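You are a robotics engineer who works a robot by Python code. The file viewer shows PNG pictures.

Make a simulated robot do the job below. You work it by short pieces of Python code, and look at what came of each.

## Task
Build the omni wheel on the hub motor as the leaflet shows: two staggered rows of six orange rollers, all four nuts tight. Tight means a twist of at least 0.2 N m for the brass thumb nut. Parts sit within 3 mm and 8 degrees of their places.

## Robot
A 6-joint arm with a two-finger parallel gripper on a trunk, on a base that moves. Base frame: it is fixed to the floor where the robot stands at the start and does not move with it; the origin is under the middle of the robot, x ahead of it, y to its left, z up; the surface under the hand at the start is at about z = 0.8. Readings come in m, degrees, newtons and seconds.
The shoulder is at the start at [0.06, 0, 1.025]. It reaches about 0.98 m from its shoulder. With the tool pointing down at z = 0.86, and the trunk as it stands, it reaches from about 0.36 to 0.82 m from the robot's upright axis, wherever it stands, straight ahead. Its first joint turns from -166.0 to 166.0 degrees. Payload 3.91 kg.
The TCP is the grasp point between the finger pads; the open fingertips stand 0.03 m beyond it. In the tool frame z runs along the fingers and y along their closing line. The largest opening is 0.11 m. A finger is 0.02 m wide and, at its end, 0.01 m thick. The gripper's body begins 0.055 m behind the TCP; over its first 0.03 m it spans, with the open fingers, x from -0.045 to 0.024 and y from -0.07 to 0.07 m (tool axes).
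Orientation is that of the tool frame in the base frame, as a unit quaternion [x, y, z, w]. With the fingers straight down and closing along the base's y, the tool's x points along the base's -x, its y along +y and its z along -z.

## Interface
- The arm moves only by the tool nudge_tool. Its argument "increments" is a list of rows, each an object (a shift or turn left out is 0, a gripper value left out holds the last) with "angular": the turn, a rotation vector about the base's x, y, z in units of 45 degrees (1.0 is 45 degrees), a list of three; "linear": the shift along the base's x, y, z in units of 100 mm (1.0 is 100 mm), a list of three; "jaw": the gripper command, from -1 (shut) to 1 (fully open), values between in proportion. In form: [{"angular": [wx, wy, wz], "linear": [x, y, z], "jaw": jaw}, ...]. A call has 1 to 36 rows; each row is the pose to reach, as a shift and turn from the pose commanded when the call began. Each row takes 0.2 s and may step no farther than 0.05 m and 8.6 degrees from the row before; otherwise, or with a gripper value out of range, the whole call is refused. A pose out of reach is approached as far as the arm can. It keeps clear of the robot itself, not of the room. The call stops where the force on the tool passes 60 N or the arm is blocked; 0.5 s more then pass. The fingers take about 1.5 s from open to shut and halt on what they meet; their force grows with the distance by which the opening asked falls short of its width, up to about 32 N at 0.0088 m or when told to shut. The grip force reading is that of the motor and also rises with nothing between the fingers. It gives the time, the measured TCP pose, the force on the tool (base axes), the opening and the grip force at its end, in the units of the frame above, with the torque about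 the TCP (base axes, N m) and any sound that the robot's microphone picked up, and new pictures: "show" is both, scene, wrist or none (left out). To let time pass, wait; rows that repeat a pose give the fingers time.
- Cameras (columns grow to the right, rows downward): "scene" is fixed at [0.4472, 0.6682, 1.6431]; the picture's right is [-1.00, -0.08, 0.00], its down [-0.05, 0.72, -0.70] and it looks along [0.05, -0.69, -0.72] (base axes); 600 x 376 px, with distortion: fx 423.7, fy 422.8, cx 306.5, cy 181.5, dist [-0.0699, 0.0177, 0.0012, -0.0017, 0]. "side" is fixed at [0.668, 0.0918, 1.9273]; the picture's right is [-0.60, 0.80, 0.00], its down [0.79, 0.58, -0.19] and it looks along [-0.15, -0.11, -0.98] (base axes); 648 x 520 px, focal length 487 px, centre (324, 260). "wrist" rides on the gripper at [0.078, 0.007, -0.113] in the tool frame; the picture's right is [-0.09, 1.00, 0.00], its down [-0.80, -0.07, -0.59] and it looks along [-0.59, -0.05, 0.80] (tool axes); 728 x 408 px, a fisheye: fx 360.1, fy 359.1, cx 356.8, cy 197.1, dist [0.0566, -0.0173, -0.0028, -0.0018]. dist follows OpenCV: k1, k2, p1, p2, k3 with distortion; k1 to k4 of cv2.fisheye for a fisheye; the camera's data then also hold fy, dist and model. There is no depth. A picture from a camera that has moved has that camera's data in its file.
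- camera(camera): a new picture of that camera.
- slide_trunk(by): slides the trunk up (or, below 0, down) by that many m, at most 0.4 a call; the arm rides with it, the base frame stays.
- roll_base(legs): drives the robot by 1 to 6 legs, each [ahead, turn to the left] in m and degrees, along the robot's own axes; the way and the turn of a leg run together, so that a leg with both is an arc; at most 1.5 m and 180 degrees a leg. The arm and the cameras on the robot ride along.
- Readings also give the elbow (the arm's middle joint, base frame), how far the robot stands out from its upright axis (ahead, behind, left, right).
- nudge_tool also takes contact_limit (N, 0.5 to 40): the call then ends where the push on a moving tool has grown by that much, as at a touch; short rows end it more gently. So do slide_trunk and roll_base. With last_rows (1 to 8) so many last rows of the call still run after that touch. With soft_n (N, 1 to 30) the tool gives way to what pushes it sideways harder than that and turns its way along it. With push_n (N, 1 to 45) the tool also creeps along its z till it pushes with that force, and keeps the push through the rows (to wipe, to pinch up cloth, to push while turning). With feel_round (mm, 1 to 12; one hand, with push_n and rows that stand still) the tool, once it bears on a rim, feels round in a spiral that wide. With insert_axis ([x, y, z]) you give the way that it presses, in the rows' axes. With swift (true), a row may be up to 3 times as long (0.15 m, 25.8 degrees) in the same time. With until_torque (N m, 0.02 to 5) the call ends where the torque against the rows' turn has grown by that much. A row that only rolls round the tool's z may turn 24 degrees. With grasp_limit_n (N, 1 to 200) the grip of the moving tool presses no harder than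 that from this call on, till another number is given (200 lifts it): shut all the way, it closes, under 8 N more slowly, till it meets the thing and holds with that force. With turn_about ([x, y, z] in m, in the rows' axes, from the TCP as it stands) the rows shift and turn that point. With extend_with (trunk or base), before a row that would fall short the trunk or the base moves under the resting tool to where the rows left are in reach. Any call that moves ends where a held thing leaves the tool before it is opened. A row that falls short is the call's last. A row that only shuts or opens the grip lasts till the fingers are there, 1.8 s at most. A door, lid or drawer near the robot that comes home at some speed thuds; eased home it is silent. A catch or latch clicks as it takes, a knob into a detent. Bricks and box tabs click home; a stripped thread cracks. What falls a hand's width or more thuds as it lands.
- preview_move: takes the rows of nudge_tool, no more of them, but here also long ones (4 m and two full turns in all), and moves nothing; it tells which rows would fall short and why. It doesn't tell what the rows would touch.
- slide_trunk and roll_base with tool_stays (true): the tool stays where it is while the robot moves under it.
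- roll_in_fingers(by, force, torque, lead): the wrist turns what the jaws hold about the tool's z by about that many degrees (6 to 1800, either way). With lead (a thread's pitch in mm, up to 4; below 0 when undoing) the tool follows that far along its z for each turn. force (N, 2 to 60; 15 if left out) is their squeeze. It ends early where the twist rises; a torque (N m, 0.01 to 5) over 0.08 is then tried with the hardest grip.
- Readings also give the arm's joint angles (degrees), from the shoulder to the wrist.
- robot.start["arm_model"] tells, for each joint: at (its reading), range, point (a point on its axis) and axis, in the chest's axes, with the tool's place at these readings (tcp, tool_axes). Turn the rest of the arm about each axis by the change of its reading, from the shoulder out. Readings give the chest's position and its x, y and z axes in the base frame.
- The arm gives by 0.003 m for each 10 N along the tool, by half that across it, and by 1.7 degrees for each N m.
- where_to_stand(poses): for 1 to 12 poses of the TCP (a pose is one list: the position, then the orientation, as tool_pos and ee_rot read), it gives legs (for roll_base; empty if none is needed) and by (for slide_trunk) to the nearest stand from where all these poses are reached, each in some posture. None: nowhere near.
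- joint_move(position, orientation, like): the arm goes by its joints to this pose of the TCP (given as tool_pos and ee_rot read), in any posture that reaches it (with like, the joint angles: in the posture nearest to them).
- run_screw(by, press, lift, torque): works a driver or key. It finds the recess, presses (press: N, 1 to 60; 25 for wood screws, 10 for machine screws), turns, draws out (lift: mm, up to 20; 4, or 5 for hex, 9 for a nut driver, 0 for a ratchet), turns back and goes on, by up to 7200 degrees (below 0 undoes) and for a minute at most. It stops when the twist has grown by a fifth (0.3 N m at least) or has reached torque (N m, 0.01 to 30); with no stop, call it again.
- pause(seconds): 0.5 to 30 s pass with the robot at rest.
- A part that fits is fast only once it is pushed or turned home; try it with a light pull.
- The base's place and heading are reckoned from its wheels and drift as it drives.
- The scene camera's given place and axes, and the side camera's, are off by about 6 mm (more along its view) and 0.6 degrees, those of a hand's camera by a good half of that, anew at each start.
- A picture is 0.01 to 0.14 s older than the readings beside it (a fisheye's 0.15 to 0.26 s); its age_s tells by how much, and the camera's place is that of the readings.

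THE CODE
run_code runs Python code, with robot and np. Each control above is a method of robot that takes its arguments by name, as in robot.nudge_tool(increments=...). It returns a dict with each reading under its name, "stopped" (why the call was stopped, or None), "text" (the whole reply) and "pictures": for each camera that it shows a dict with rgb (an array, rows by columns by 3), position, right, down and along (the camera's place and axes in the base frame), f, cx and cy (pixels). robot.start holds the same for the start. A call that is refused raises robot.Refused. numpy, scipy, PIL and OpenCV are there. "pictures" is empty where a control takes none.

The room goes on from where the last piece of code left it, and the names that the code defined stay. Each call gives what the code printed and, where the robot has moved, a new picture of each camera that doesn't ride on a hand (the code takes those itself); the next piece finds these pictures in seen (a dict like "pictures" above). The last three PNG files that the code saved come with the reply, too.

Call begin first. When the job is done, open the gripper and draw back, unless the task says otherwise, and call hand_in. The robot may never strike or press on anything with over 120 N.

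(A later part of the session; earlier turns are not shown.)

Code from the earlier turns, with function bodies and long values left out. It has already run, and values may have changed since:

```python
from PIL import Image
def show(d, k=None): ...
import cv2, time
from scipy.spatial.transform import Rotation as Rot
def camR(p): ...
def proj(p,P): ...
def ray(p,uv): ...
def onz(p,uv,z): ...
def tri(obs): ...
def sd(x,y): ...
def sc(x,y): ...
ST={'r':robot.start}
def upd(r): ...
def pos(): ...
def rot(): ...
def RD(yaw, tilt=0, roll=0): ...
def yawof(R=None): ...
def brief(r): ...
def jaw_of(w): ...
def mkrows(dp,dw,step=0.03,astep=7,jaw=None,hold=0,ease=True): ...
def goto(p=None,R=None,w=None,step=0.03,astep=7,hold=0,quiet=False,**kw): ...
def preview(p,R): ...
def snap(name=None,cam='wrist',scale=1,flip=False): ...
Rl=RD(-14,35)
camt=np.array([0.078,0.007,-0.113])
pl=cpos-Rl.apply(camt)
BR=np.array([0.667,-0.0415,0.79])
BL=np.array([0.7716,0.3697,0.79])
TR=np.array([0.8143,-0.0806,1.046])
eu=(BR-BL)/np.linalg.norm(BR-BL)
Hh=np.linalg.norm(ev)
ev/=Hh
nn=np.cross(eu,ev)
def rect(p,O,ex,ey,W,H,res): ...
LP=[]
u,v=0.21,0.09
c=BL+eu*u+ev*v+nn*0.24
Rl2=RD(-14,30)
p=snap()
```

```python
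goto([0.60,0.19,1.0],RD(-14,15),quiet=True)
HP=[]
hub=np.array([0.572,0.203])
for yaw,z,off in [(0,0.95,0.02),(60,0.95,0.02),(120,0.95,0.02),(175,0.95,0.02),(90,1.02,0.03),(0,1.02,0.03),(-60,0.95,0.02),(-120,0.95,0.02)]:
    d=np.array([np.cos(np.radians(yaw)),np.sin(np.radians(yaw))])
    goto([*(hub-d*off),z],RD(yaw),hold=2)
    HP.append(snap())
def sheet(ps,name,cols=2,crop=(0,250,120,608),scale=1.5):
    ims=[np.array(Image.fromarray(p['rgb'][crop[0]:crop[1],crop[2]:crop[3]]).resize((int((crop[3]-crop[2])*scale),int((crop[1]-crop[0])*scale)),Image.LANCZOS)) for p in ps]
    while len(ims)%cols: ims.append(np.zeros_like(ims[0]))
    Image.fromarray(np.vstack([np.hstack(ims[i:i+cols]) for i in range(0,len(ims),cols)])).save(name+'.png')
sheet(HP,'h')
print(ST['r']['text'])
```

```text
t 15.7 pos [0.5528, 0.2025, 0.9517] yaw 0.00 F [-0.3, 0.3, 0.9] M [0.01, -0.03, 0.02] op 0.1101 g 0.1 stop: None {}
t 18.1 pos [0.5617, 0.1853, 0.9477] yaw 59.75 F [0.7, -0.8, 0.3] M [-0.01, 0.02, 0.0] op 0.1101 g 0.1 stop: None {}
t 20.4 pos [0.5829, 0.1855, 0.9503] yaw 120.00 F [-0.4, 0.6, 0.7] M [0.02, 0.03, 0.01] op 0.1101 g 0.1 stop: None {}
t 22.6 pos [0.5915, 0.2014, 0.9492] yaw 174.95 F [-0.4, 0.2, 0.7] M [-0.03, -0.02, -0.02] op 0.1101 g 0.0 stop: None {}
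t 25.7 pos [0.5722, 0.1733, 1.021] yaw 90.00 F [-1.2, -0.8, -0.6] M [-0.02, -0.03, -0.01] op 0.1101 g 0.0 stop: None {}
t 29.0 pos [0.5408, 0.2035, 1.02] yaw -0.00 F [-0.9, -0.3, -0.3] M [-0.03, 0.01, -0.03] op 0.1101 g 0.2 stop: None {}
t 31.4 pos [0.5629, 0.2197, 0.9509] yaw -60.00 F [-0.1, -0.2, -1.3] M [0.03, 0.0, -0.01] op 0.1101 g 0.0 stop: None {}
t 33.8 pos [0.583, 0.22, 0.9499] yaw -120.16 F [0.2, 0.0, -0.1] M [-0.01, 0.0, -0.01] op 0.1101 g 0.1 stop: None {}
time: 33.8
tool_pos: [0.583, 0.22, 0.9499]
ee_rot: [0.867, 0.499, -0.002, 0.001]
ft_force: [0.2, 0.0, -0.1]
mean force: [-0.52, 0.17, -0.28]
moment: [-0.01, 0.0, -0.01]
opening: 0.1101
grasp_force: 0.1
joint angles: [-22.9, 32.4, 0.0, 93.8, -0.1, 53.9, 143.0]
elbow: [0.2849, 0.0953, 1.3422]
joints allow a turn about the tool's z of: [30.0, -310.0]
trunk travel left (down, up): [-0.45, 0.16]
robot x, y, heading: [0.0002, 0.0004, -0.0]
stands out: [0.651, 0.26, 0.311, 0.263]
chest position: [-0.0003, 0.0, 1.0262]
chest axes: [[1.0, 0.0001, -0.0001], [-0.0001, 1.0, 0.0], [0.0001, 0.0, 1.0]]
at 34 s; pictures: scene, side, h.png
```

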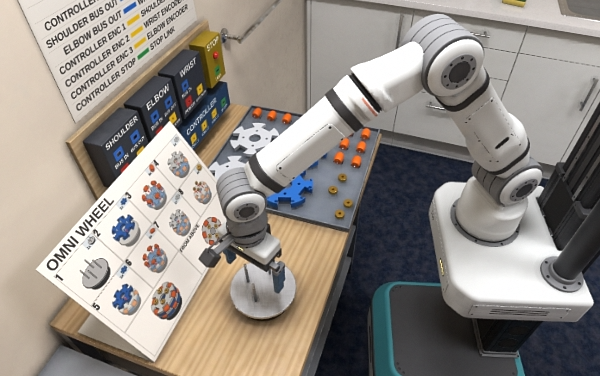

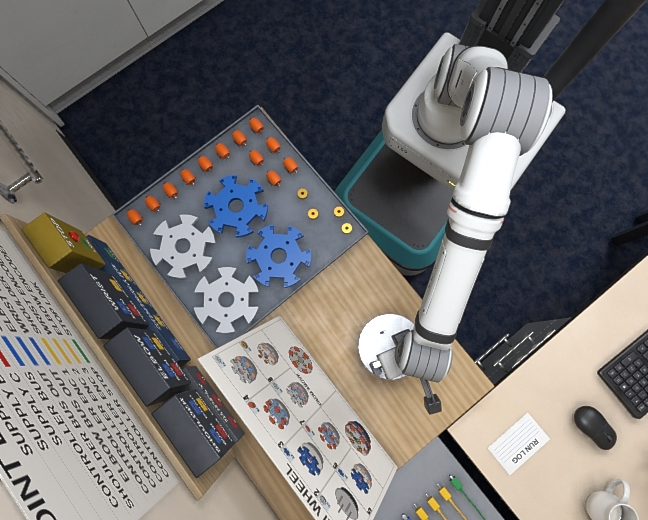

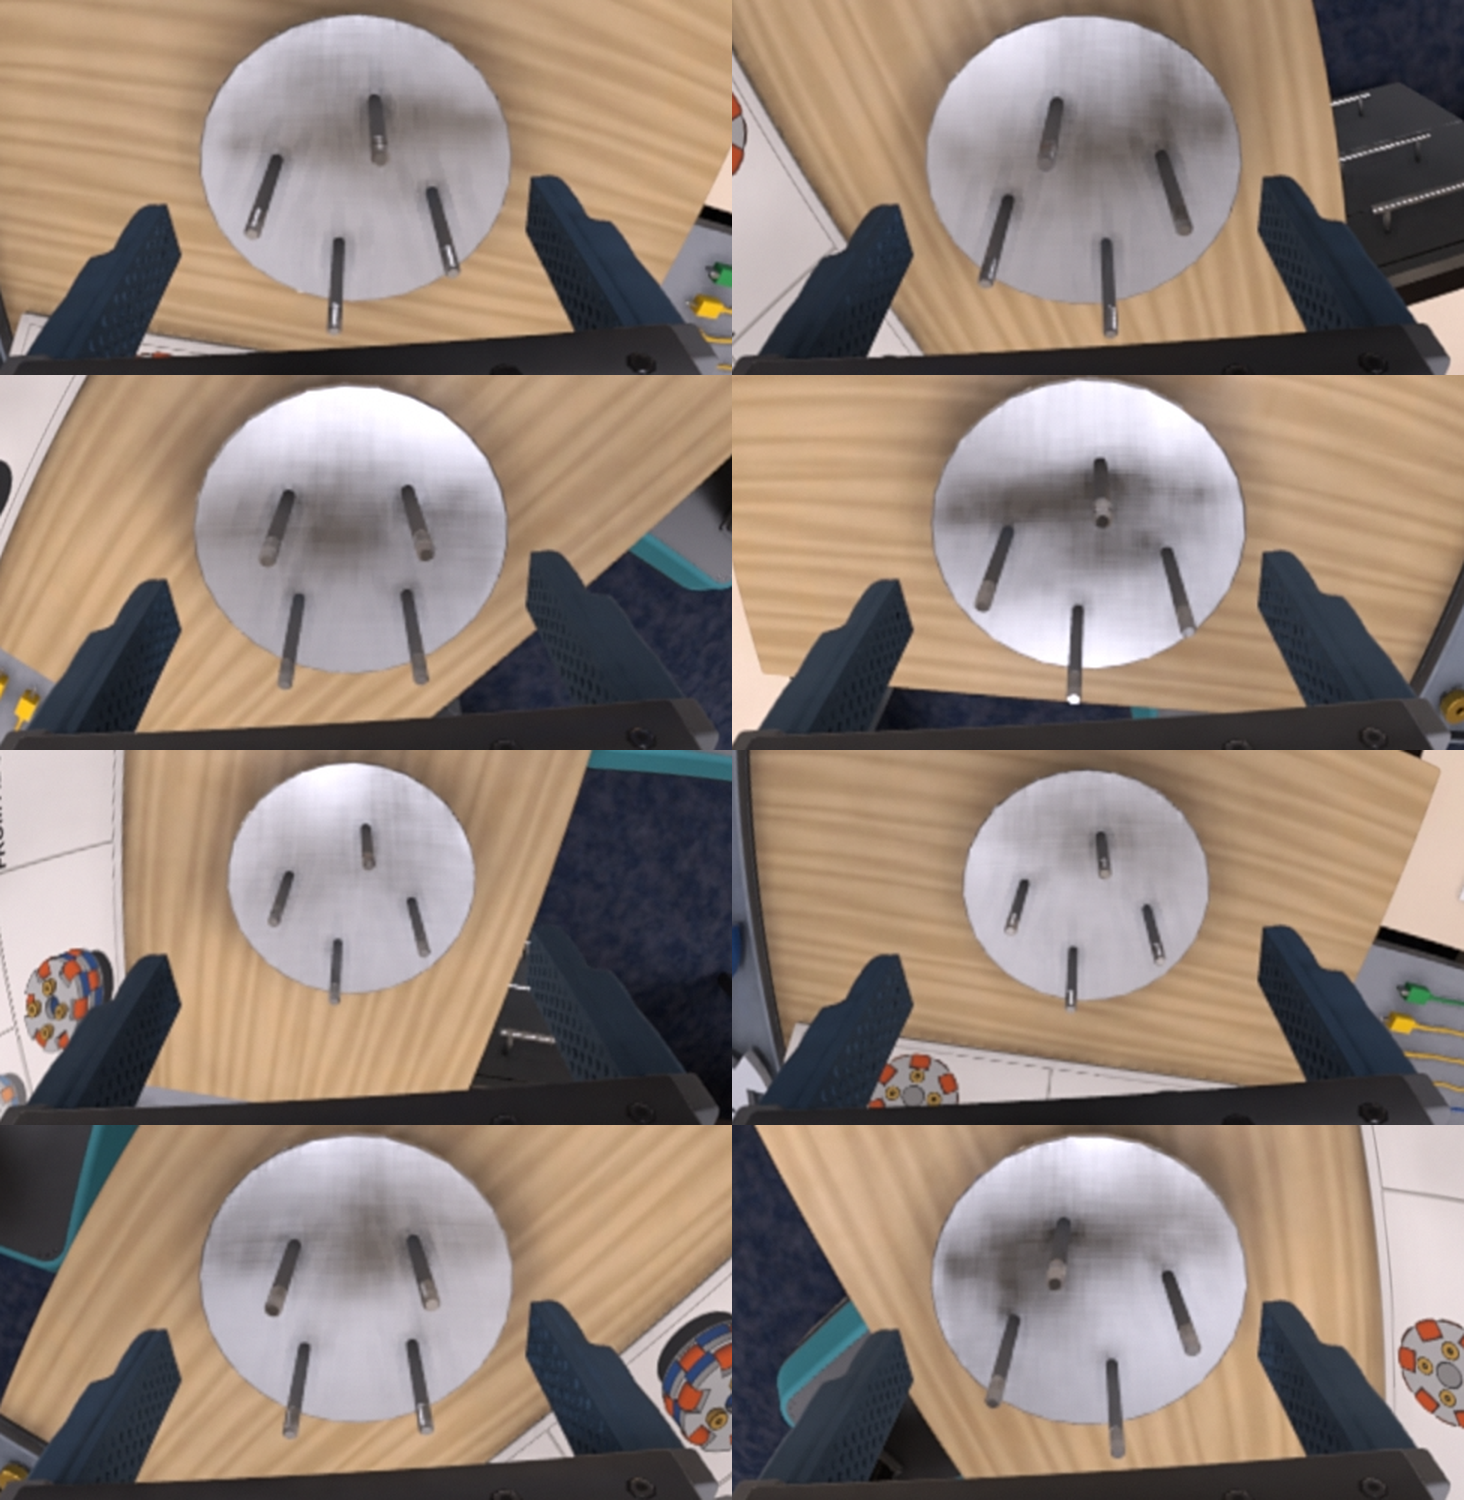

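```python
goto([0.56,0.15,1.02],RD(-60),quiet=True)
goto([0.53,-0.125,1.0],RD(-60),quiet=True)
BP=[]
b2=np.array([0.558,-0.125])
for yaw,z,off in [(-120,0.92,0.02),(-60,0.92,0.02),(0,0.92,0.02),(0,1.0,0.03),(60,0.92,0.02),(90,1.0,0.03),(120,0.92,0.02),(150,0.89,0.02)]:
    d=np.array([np.cos(np.radians(yaw)),np.sin(np.radians(yaw))])
    goto([*(b2-d*off),z],RD(yaw),hold=2)
    BP.append(snap())
sheet(BP,'h')
for p in HP+BP:
    Rt=p['tR'];print((Rt.inv().apply(p['position']-p['tp'])*1000).round(2),(Rot.from_matrix(Rt.as_matrix().T@camR(p))).as_euler('xyz',degrees=True).round(2))
```

```text
t 41.0 pos [0.5679, -0.1074, 0.9201] yaw -120.16 F [-1.0, -0.2, 0.1] M [0.01, 0.01, -0.01] op 0.1101 g 0.1 stop: None {}
t 43.2 pos [0.5475, -0.1083, 0.9197] yaw -59.75 F [0.0, 0.0, -0.2] M [0.02, 0.01, 0.01] op 0.1101 g 0.0 stop: None {}
t 45.8 pos [0.5377, -0.1254, 0.9188] yaw -0.11 F [0.5, -0.5, 0.1] M [0.01, 0.01, -0.01] op 0.1101 g 0.2 stop: None {}
t 47.0 pos [0.5262, -0.125, 1.0029] yaw -0.11 F [0.2, -0.4, -0.3] M [0.03, -0.02, 0.01] op 0.1101 g 0.1 stop: None {}
t 49.2 pos [0.5506, -0.1421, 0.9189] yaw 60.00 F [0.2, 0.4, -0.2] M [-0.01, 0.01, 0.01] op 0.1101 g 0.0 stop: None {}
t 50.8 pos [0.5572, -0.1547, 0.9995] yaw 90.00 F [-0.7, 0.2, -0.2] M [0.01, 0.02, -0.03] op 0.1101 g 0.1 stop: None {}
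t 52.4 pos [0.5681, -0.1423, 0.92] yaw 119.84 F [-0.5, 0.2, -0.2] M [0.02, 0.0, -0.01] op 0.1101 g 0.0 stop: None {}
t 53.9 pos [0.5734, -0.1362, 0.8895] yaw 150.09 F [0.5, 0.9, 0.0] M [0.02, 0.02, 0.02] op 0.1101 g 0.1 stop: None {}
[  78.82    8.88 -112.36] [-36.4    0.06  95.1 ]
[  77.98    8.46 -113.6 ] [-36.37  -0.03  95.14]
[  77.77    7.28 -113.12] [-36.59   0.1   95.05]
[  78.24    5.08 -114.7 ] [-36.58   0.12  95.03]
[  79.34    7.26 -113.1 ] [-36.48   0.1   95.08]
[  78.98    7.28 -112.39] [-36.69   0.1   95.02]
[  80.02    6.21 -113.38] [-36.5    0.01  95.14]
[  79.46    4.63 -112.36] [-36.44  -0.07  94.94]
[  78.01    5.11 -113.24] [-36.5    0.02  95.  ]
[  79.7     7.   -113.06] [-36.44   0.02  95.15]
[  80.62    8.74 -114.5 ] [-36.42  -0.05  95.05]
[  77.92    8.64 -111.2 ] [-36.38  -0.07  95.06]
[  78.39    7.16 -112.46] [-36.5    0.07  95.04]
[  77.2     8.78 -113.03] [-36.4    0.08  95.09]
[  76.37    7.72 -113.82] [-36.46   0.22  95.01]
[  78.33    6.49 -113.65] [-36.43   0.11  95.04]
at 54 s; pictures: scene, side, h.png
```

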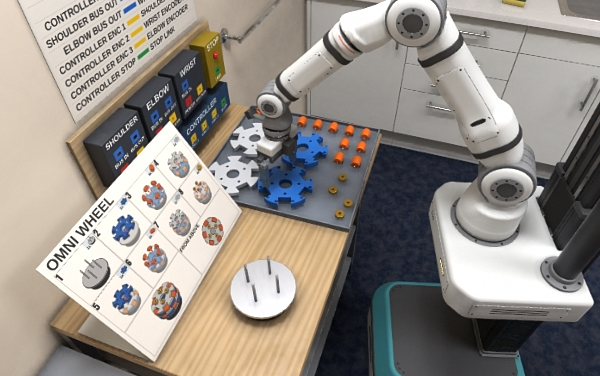

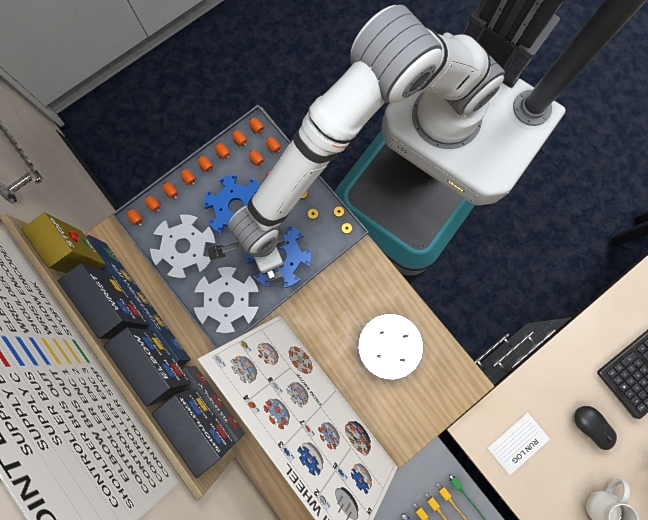

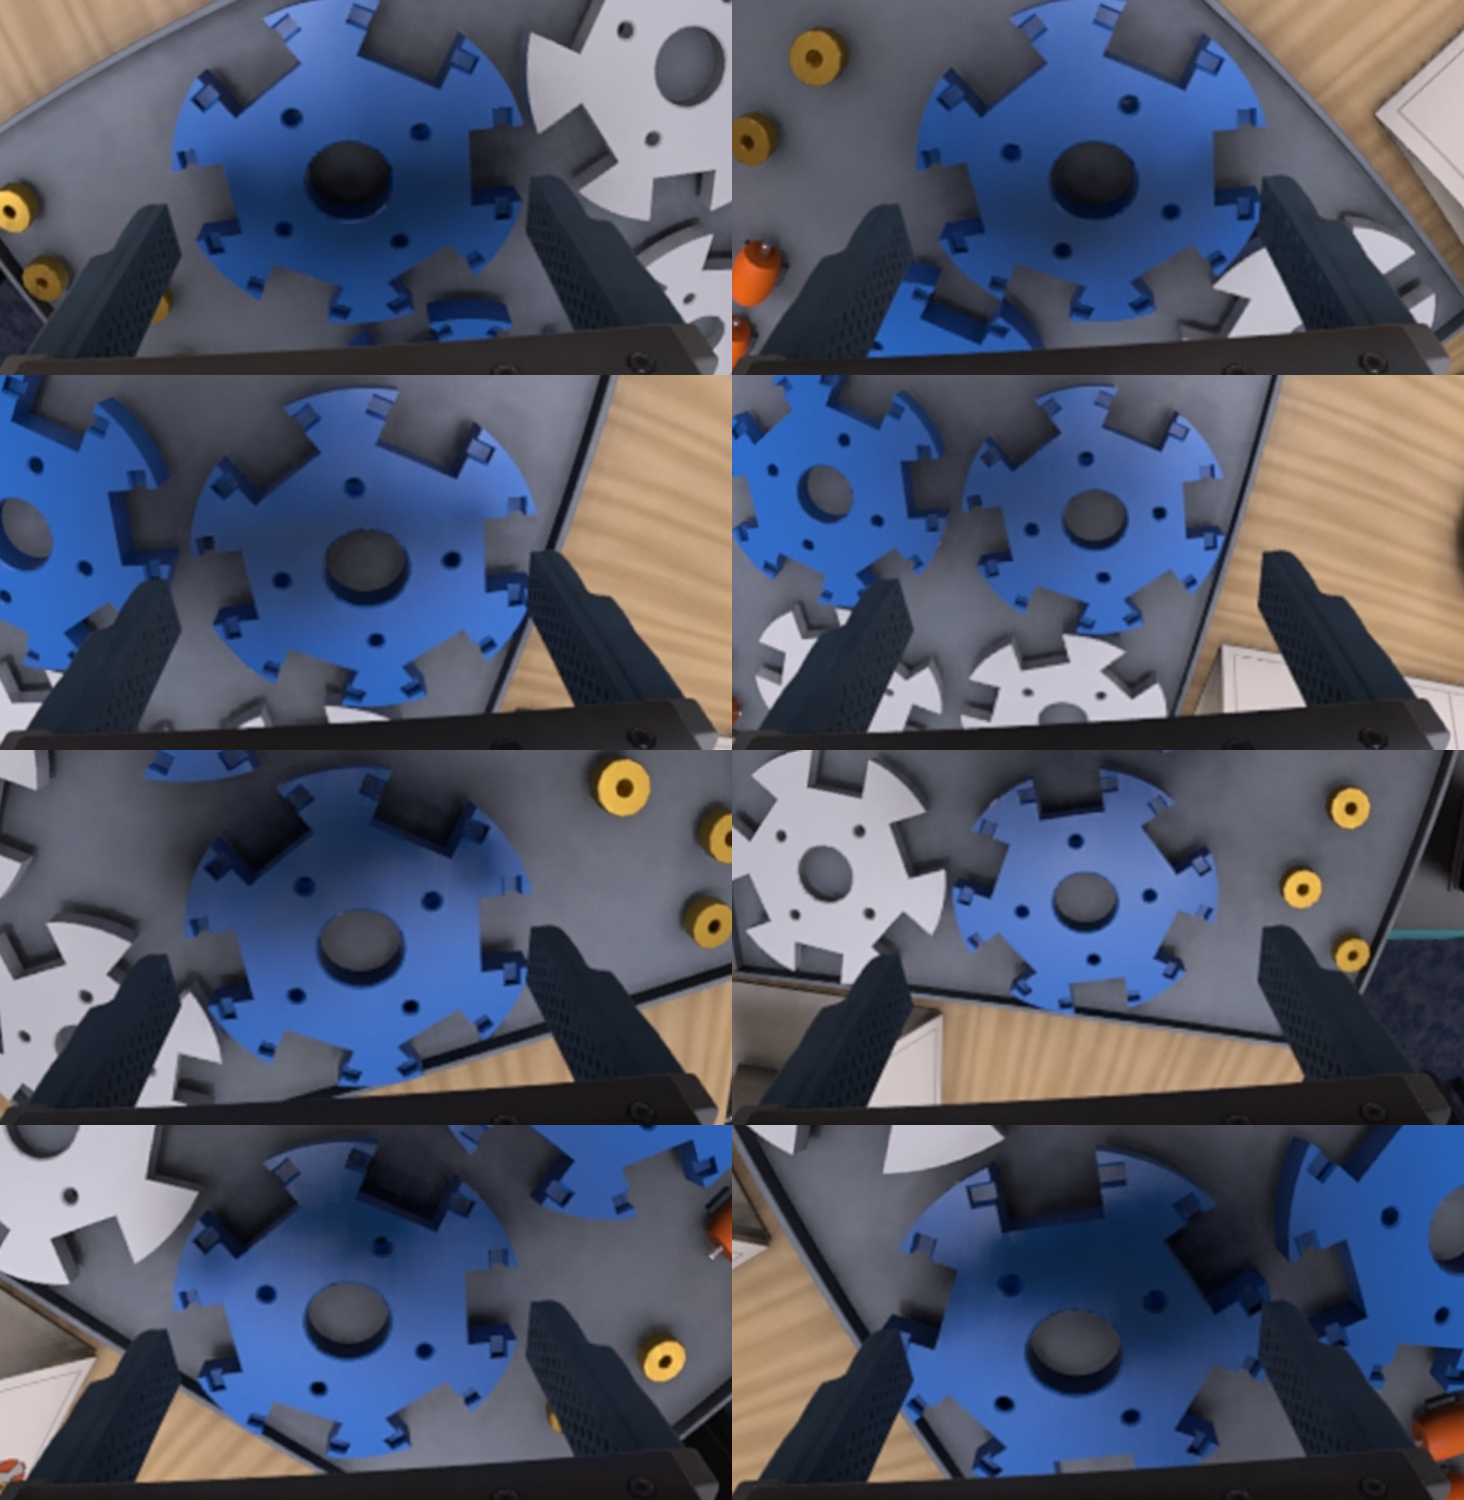

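```python
ex=np.array([1.,0,0]);ey=np.array([0,1.,0]);ez=np.array([0,0,1.])
def top(p,c,z,W=0.18,res=0.0002):
    # picture: right=+x, up=+y
    return rect(p,np.array([c[0]-W/2,c[1]+W/2,z]),ex,-ey,W,W,res)
def grid(ims,name,cols):
    ims=list(ims)
    while len(ims)%cols: ims.append(np.zeros_like(ims[0]))
    Image.fromarray(np.vstack([np.hstack(ims[i:i+cols]) for i in range(0,len(ims),cols)])).save(name+'.png')
# rough triangulation of the centre hole
cs=[(348,180),(1094-732,180),(366,566-375),(1094-732,519-375),(361,946-750),(1085-732,902-750),(347,1320-1125),(1074-732,1352-1125)]
X,e=tri([(p,(c[0]/1.5+120,c[1]/1.5)) for p,c in zip(BP,cs)]);print(X,e)
grid([top(BP[i],X,X[2],0.18,0.00025) for i in (0,2,4,6)],'t',2)
```

```text
[ 0.5577 -0.1203  0.8226] [array([ 6.1, -0.6]), array([1.9, 0.9]), array([1.3, 1.3]), array([2.7, 1.6]), array([ 5.6, -0.8]), array([ 2.3, -0.4]), array([ 2.7, -1.5]), array([ 2. , -0.2])]
at 54 s; pictures: t.png
```

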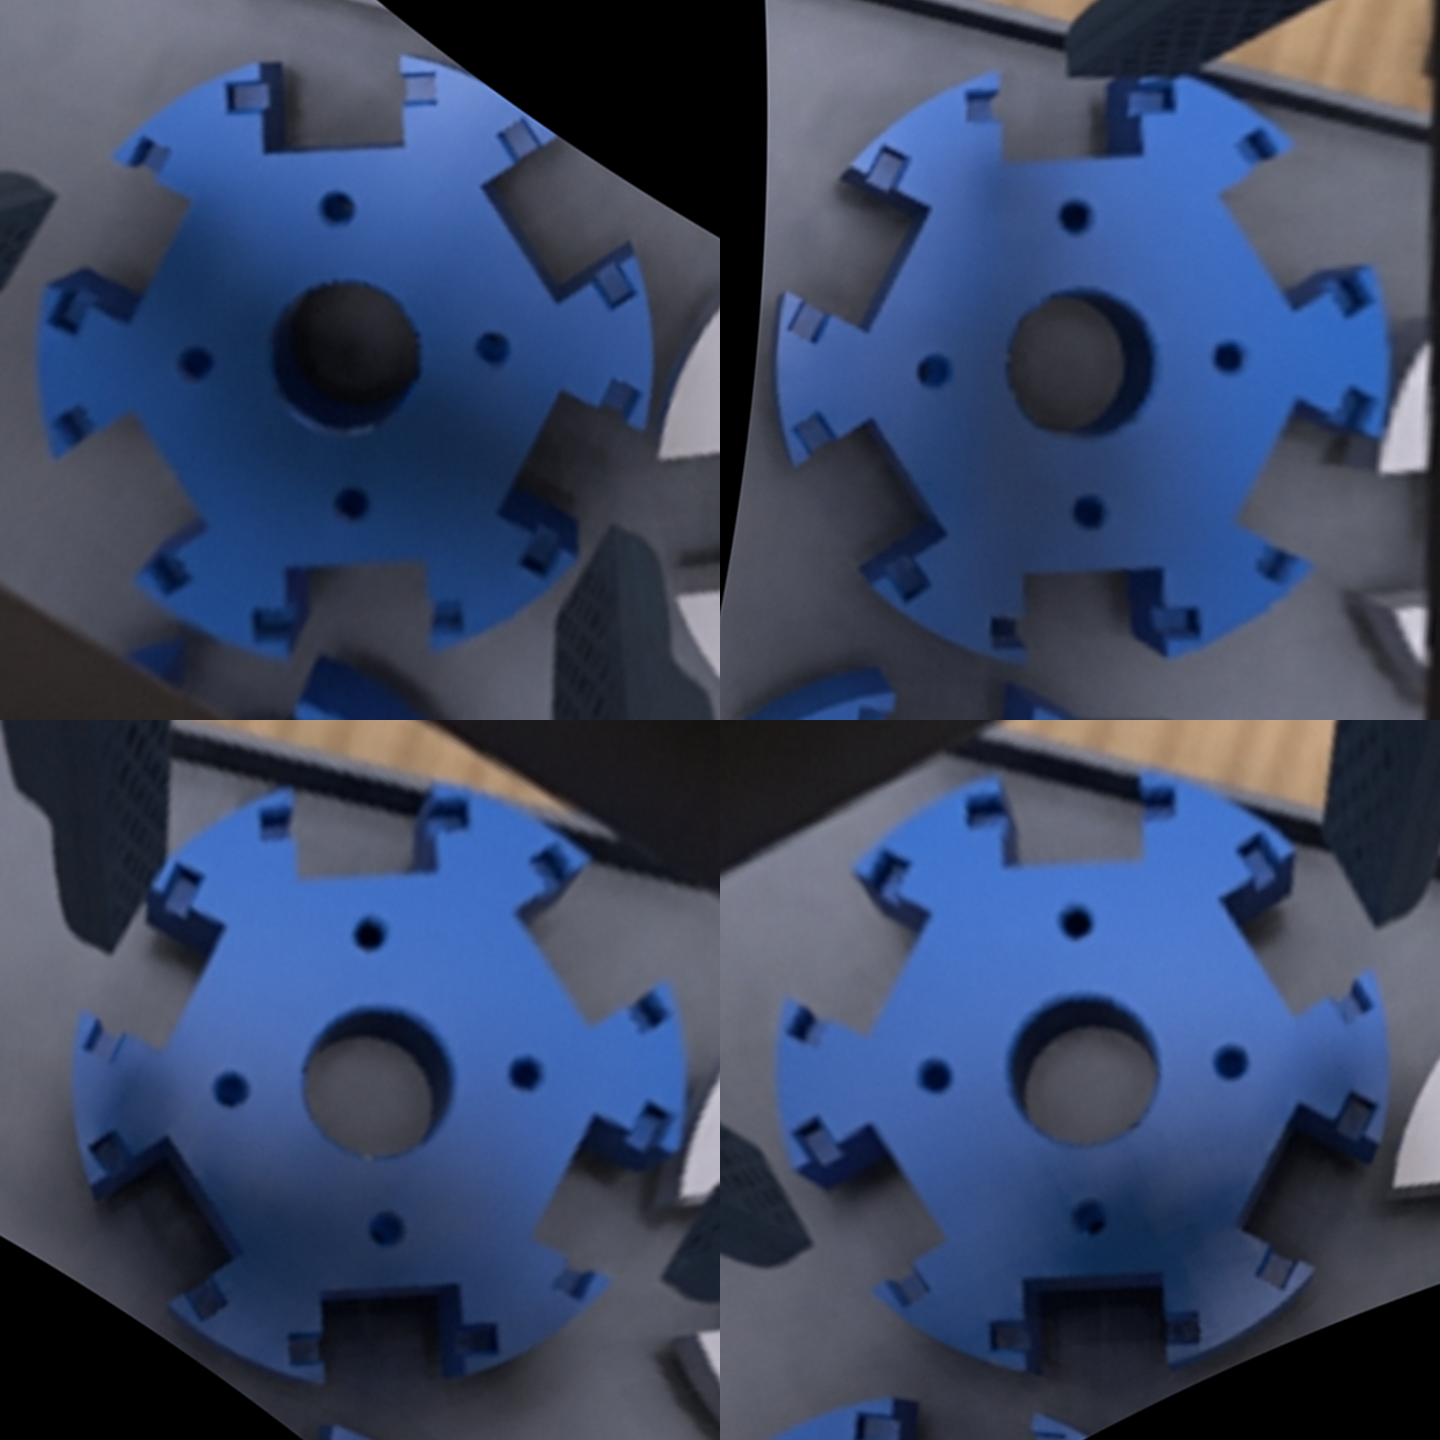

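```python
from scipy.ndimage import map_coordinates, gaussian_filter1d
from scipy.optimize import least_squares
G=dict(Ro=0.0767,rb=0.0518,hw=0.0173,rc=0.0186,rh=0.0372,hr=0.0039)
def plate_pts(G,blue=True,holes=True):
    # pocket 0 along +x, bolt holes at 0,90,..; returns points(xy), outward normals, kind
    P=[];N=[];K=[]
    for k in range(6):
        a=np.radians(60*k);c,s=np.cos(a),np.sin(a);M=np.array([[c,-s],[s,c]])
        for t in np.linspace(-0.8,0.8,9): P.append(M@[G['rb'],t*G['hw']]);N.append(M@[1,0]);K.append(0)
        for sg in(-1,1):
            for r in ([0.0545,0.0565,0.0585,0.060] if blue else [0.0545,0.0575,0.0605,0.0635,0.0665,0.0695,0.072]):
                P.append(M@[r,sg*G['hw']]);N.append(M@[0,-sg]);K.append(1)
        for b in np.radians(np.linspace(17,43,10)):
            u=M@[np.cos(b),np.sin(b)];P.append(u*G['Ro']);N.append(u);K.append(2)
    for b in np.radians(np.arange(0,360,10)):
        u=np.array([np.cos(b),np.sin(b)]);P.append(u*G['rc']);N.append(-u);K.append(3)
    if holes:
      for k in range(4):
        c=np.array([np.cos(k*np.pi/2),np.sin(k*np.pi/2)])*G['rh']
        for b in np.radians(np.arange(0,360,30)):
            u=np.array([np.cos(b),np.sin(b)]);P.append(c+u*G['hr']);N.append(-u);K.append(4)
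    P=np.array(P);N=np.array(N,float)
    return np.c_[P,np.zeros(len(P))],np.c_[N,np.zeros(len(N))],np.array(K)
# hand mask with open fingers (wrist picture)
def mkmask():
    m=np.ones((408,728),np.uint8)
    cv2.fillPoly(m,[np.array([[0,408],[0,250],[125,236],[600,208],[728,208],[728,408]])],0)
    return m
BODY=mkmask()
def fingermask(w):
    m=BODY.copy();p=dict(BP[0]);p['position']=HE_t.copy();p['right'],p['down'],p['along']=HE_R.as_matrix().T
    for sg in(-1,1):
        pts=[[x,sg*(w/2+y),z] for x in(-0.012,0.012) for y,z in [(-0.002,0.032),(0.012,0.032),(0.02,0.0),(0.024,-0.04),(-0.002,-0.04)]]
        cv2.fillConvexPoly(m,cv2.convexHull(proj(p,pts).astype(np.int32)),0)
    return m
HE_t=np.array([0.0786,0.0072,-0.1130]);HE_R=Rot.from_euler('xyz',[-36.47,0.05,95.06],degrees=True)
NOM_t=HE_t.copy();NOM_R=HE_R
def edges(p,P,N,L=4,mask=None,thr=6,th=None,chan=None,sig=0.7,pol=0):
    uv=proj(p,P);T=np.cross(N,np.cross(N,N)+UPV) if False else None
    return uv
def findedges(p,P,N,T,L=4,mask=None,thr=5,th=None,up=ez,chan=None,pol=0):
    uv=proj(p,P);t=proj(p,P+T*2e-4)-uv;t/=np.linalg.norm(t,axis=1)[:,None]+1e-12
    n=np.c_[t[:,1],-t[:,0]];n*=np.sign(((proj(p,P+N*2e-4)-uv)*n).sum(1))[:,None]
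    s=np.arange(-L-2,L+2.01,0.25)
    img=p['rgb'].astype(np.float32) if chan is None else chan[...,None]
    prof=0
    for o in(-0.7,0,0.7):
        q=uv[:,None]+n[:,None]*s[None,:,None]+t[:,None]*o
        prof=prof+np.stack([map_coordinates(img[...,c],[q[...,1],q[...,0]],order=1,mode='nearest') for c in range(img.shape[2])],-1)/3
    g=gaussian_filter1d(prof,2.5,axis=1,order=1)*4
    g=np.linalg.norm(g,axis=2) if pol==0 else np.maximum(pol*g.sum(2),0)
    sc_=g*np.exp(-0.5*(s/(L*0.9))**2)[None]
    pk=np.zeros_like(g,bool);pk[:,1:-1]=(g[:,1:-1]>=g[:,:-2])&(g[:,1:-1]>g[:,2:]);pk&=(abs(s)<=L)[None]
    i=np.argmax(sc_*pk,1);j=np.arange(len(P));ok=pk[j,i]&(g[j,i]>thr);i=np.clip(i,1,len(s)-2)
    a,b,c=g[j,i-1],g[j,i],g[j,i+1];d=s[i]+0.25*0.5*(a-c)/np.minimum(a-2*b+c,-1e-9)
    m=uv+n*d[:,None]
    H,W=p['rgb'].shape[:2]
    ok&=(uv[:,0]>4)&(uv[:,0]<W-5)&(uv[:,1]>4)&(uv[:,1]<H-5)
    if mask is not None: ok&=mask[np.clip(uv[:,1].astype(int),0,H-1),np.clip(uv[:,0].astype(int),0,W-1)]>0
    if th is not None:
        wv=((proj(p,P-up*th)-uv)*n).sum(1);ok&=~((wv>0.3)&(wv<3.5))
    return m,n,ok
def camat(p,Rc,tc):
    q=dict(p);q['position']=np.array(tc);q['right'],q['down'],q['along']=Rc.as_matrix().T;return q
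def toolread(p):
    # tool pose from camera data (rotation) and both position readings
    Rt=Rot.from_matrix(camR(p))*NOM_R.inv()
    return Rt,p['position']-Rt.apply(NOM_t),p['tp']
def Rz(d): return Rot.from_euler('z',d,degrees=True)
def fit_cam_to_plate(p,pose,G,blue,th,mask,Ls=(10,6,4,3),free6=True):
    P,N,K=plate_pts(G,blue);T=np.cross(ez,N)
    R,t=pose
    for L in Ls:
        m,n,ok=findedges(p,R.apply(P)+t,R.apply(N),R.apply(T),L,mask,th=th,up=R.apply(ez))
        if L>4: ok&=K<4
        def f(x):
            RR=Rot.from_rotvec(x[3:]*1e-2*([1,1,1] if (free6 and L<=4) else np.array([0,0,1])))*R
            return np.r_[((proj(p,RR.apply(P[ok])+t+x[:3]*1e-3)-m[ok])*n[ok]).sum(1),x*0.01]
        o=least_squares(f,np.zeros(6),loss='cauchy',f_scale=max(0.4,L/6));x=o.x
        R=Rot.from_rotvec(x[3:]*1e-2*([1,1,1] if (free6 and L<=4) else np.array([0,0,1])))*R;t=t+x[:3]*1e-3
    return (R,t),(m,n,ok),np.median(abs(o.fun[:-6]))
MO=fingermask(0.11)
FB=[]
for p in BP:
    pose,ob,e=fit_cam_to_plate(p,(Rz(92.8),X.copy()),G,True,0.014,MO,Ls=(10,10,6,4,3))
    FB.append((pose,ob));print(pose[1],pose[0].as_euler('xyz',degrees=True),ob[2].sum(),e)
def overlay(p,pts,sc=3,crop=(0,250,180,560),cols=None):
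    im=cv2.resize(p['rgb'][crop[0]:crop[1],crop[2]:crop[3]],None,fx=sc,fy=sc,interpolation=cv2.INTER_CUBIC)
    for k,uvs in enumerate(pts):
        col=[(255,0,0),(0,255,0),(255,255,0),(0,255,255),(255,0,255)][k%5]
        for u in uvs: cv2.circle(im,(int(round(((u[0]-crop[2]+0.5)*sc-0.5)*8)),int(round(((u[1]-crop[0]+0.5)*sc-0.5)*8))),10,col,-1,cv2.LINE_AA,3)
    return im
P,N,K=plate_pts(G)
grid([overlay(BP[i],[proj(BP[i],FB[i][0][0].apply(P)+FB[i][0][1]),FB[i][1][0][FB[i][1][2]]]) for i in(0,2)]+[cv2.resize(BP[0]['rgb']*MO[...,None],(1140,750))],'t',1)
```

```text
[ 0.554  -0.1191  0.823 ] [-0.0053  0.4279 92.8843] 216 0.2828222989719491
[ 0.5565 -0.1217  0.8216] [-0.2167  0.2694 92.8988] 216 0.3102509183556782
[ 0.5584 -0.1215  0.8219] [-0.4174 -0.1299 92.7048] 214 0.25475960137173914
[ 0.558  -0.1224  0.8195] [-0.6278 -0.0239 92.8278] 192 0.17911367016575652
[ 0.5624 -0.1206  0.8222] [-0.0817 -0.1278 93.1345] 209 0.3067494354653151
[ 0.56   -0.1187  0.8196] [-0.242  -0.1394 92.6426] 187 0.18135937318066042
[ 0.5584 -0.1175  0.8223] [ 0.2074  0.0779 92.671 ] 220 0.27947975956507154
[ 0.5573 -0.1188  0.8228] [-0.0358  0.0259 92.8748] 167 0.44580872825757667
at 54 s; pictures: none, as the robot has not moved
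```

View /workdir/runs/start0/t.png

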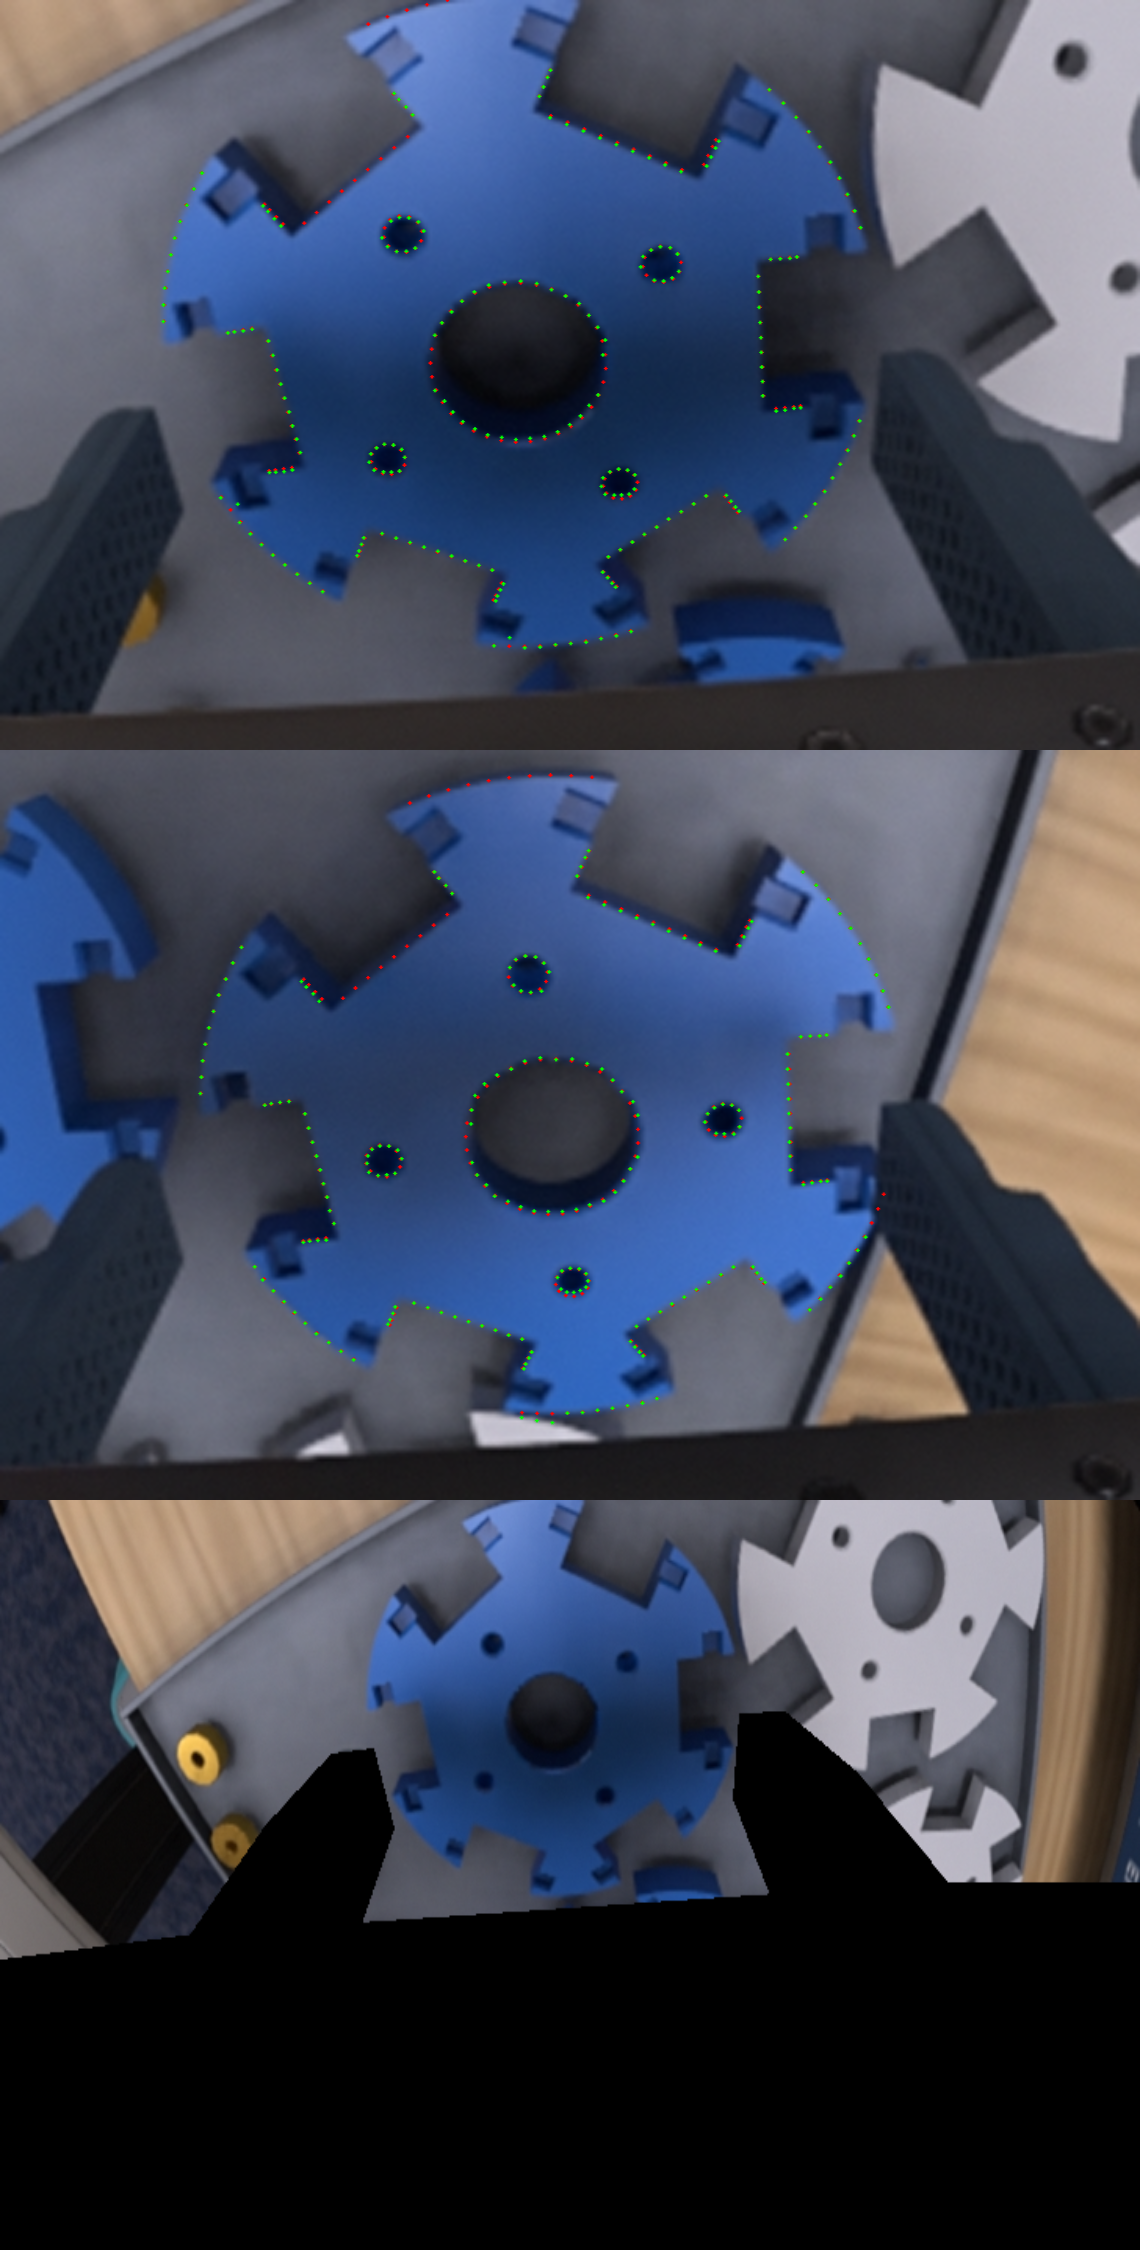

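```python
CMD={'p':pos(),'R':rot(),'res':[]}
LOG=[]
def send(poses,jaws=None,**kw):
    rows=[]
    for i,(p,R) in enumerate(poses):
        row={'linear':[float(v) for v in (np.array(p)-CMD['p'])/0.1],'angular':[float(v) for v in np.degrees((R*CMD['R'].inv()).as_rotvec())/45]}
        if jaws is not None and jaws[i] is not None: row['jaw']=jaw_of(jaws[i])
        rows.append(row)
    r=upd(robot.nudge_tool(increments=rows,**kw))
    special=r['stopped'] or any(k in kw for k in('push_n','soft_n','feel_round'))
    if special or np.linalg.norm(pos()-poses[-1][0])>0.006:
        if not special: print('!! off target',pos()-poses[-1][0]);print(r['text'])
        CMD['p']=pos();CMD['R']=rot();CMD['res']=[]
    else:
        CMD['p']=np.array(poses[-1][0],float);CMD['R']=poses[-1][1]
        CMD['res'].append(np.r_[pos()-CMD['p'],(CMD['R'].inv()*rot()).as_rotvec()])
    LOG.append((CMD['p'].copy(),CMD['R'],r))
    return r
def go(p=None,R=None,w=None,step=0.03,astep=7,hold=1,quiet=True,**kw):
    p=CMD['p'].copy() if p is None else np.array(p,float);R=CMD['R'] if R is None else R
    p0=CMD['p'].copy();Ra=CMD['R'];dp=p-p0
    # turn by way of yaw values (never through the joint-7 stop)
    y0,y1=unw(yawof(Ra)),unw(yawof(R));Ta=Rz(-y0)*Ra;Tb=Rz(-y1)*R;dT=(Tb*Ta.inv()).as_rotvec()
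    n=int(max(1,np.ceil(np.linalg.norm(dp)/step),np.ceil(np.hypot(y1-y0,np.degrees(np.linalg.norm(dT)))/astep)))
    ps=[(p0+dp*i/n,Rz(y0+(y1-y0)*i/n)*Rot.from_rotvec(dT*i/n)*Ta) for i in range(1,n+1)]+[(p,R)]*hold
    ch=20 if abs(y1-y0)>140 else 36
    for i in range(0,len(ps),ch):
        r=send(ps[i:i+ch],None if w is None else [w]*len(ps[i:i+ch]),**kw)
        if r['stopped']: break
    if not quiet or r['stopped']: brief(r)
    return r
def unw(y): return y
def snap(name=None,cam='wrist',scale=1,flip=False):
    p=robot.camera(camera=cam)['pictures'][cam]
    p['tp']=pos();p['tR']=rot();p['cp']=CMD['p'].copy();p['cR']=CMD['R'];p['op']=ST['r']['opening']
    if name:
        im=Image.fromarray(p['rgb'])
        if flip: im=im.rotate(180)
        if scale!=1: im=im.resize((int(im.width*scale),int(im.height*scale)),Image.LANCZOS)
        im.save(name+'.png')
    return p
def u2(a): return np.array([np.cos(np.radians(a)),np.sin(np.radians(a)),0.])
go([0.57,-0.136,0.96])
CP=[]
b1=np.array([0.523,-0.278,0]);b2=np.array([0.558,-0.12,0]);w1=np.array([0.668,-0.318,0]);w2=np.array([0.705,-0.16,0])
views=[(b1,120,0,0,0.93),(b1,60,0,0,0.93),(b1,0,0,0,0.93),(b1,-60,0,0,0.93),(b1,-120,0,0,0.93),(b1,-150,0,0,1.0),
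 (b1,-60,20,0,0.93),(b1,0,20,0,0.93),(b1,0,0,22,0.93),(b1,0,0,-22,0.93),(b1,0,-18,0,0.93),(w1,0,0,0,0.93),(w1,-14,0,0,1.03),(w1,-70,0,0,0.95),(w1,50,0,0,0.95),(w2,-14,0,0,0.93),(b2,0,0,0,0.93)]
for c,yaw,tl,rl,z in views:
    R=RD(yaw,tl,rl);t=c+[0,0,0.82]+R.apply([0.02,0,-(z-0.82)])
    go(t,R,hold=3);CP.append(snap())
res=np.array(CMD['res']);print((res*[1000,1000,1000,57.3,57.3,57.3]).round(2));print(res.mean(0),res.std(0))
sheet(CP[:16],'h',cols=4,scale=0.9)
```

```text
[[ 1.    0.9  -0.7  -0.    0.    0.11]
 [ 1.3   0.62 -1.    0.02  0.26  0.16]
 [ 1.9   2.62 -0.2   0.08  0.31 -0.  ]
 [ 1.2   1.    0.5  -0.11  0.23 -0.11]
 [ 0.8   2.98 -0.9   0.06  0.1   0.1 ]
 [ 2.3   2.28  0.2  -0.02  0.26 -0.  ]
 [ 1.28  2.    0.3  -0.06  0.22 -0.02]
 [-0.59  0.74  0.67 -0.25  0.05 -0.16]
 [ 1.32  1.7   0.17 -0.02  0.08 -0.11]
 [ 0.8   0.31 -0.29 -0.15  0.38 -0.16]
 [ 0.7   1.49  0.21 -0.1   0.09 -0.13]
 [ 1.43  1.3  -0.3  -0.21  0.3  -0.15]
 [ 1.2   1.2   0.2  -0.34  0.34 -0.11]
 [ 1.11  2.56  0.7  -0.09  0.24  0.25]
 [ 1.14  0.81 -0.3  -0.12  0.23  0.05]
 [ 2.56  1.12  0.1  -0.25  0.26 -0.05]
 [ 0.21  1.36 -1.5   0.01  0.11  0.25]
 [ 1.5   0.6   0.2  -0.34  0.46  0.23]]
[ 0.0012  0.0014 -0.0001 -0.0018  0.0038  0.0001] [0.0007 0.0008 0.0006 0.0022 0.0021 0.0025]
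at 95 s; pictures: scene, side, h.png
```

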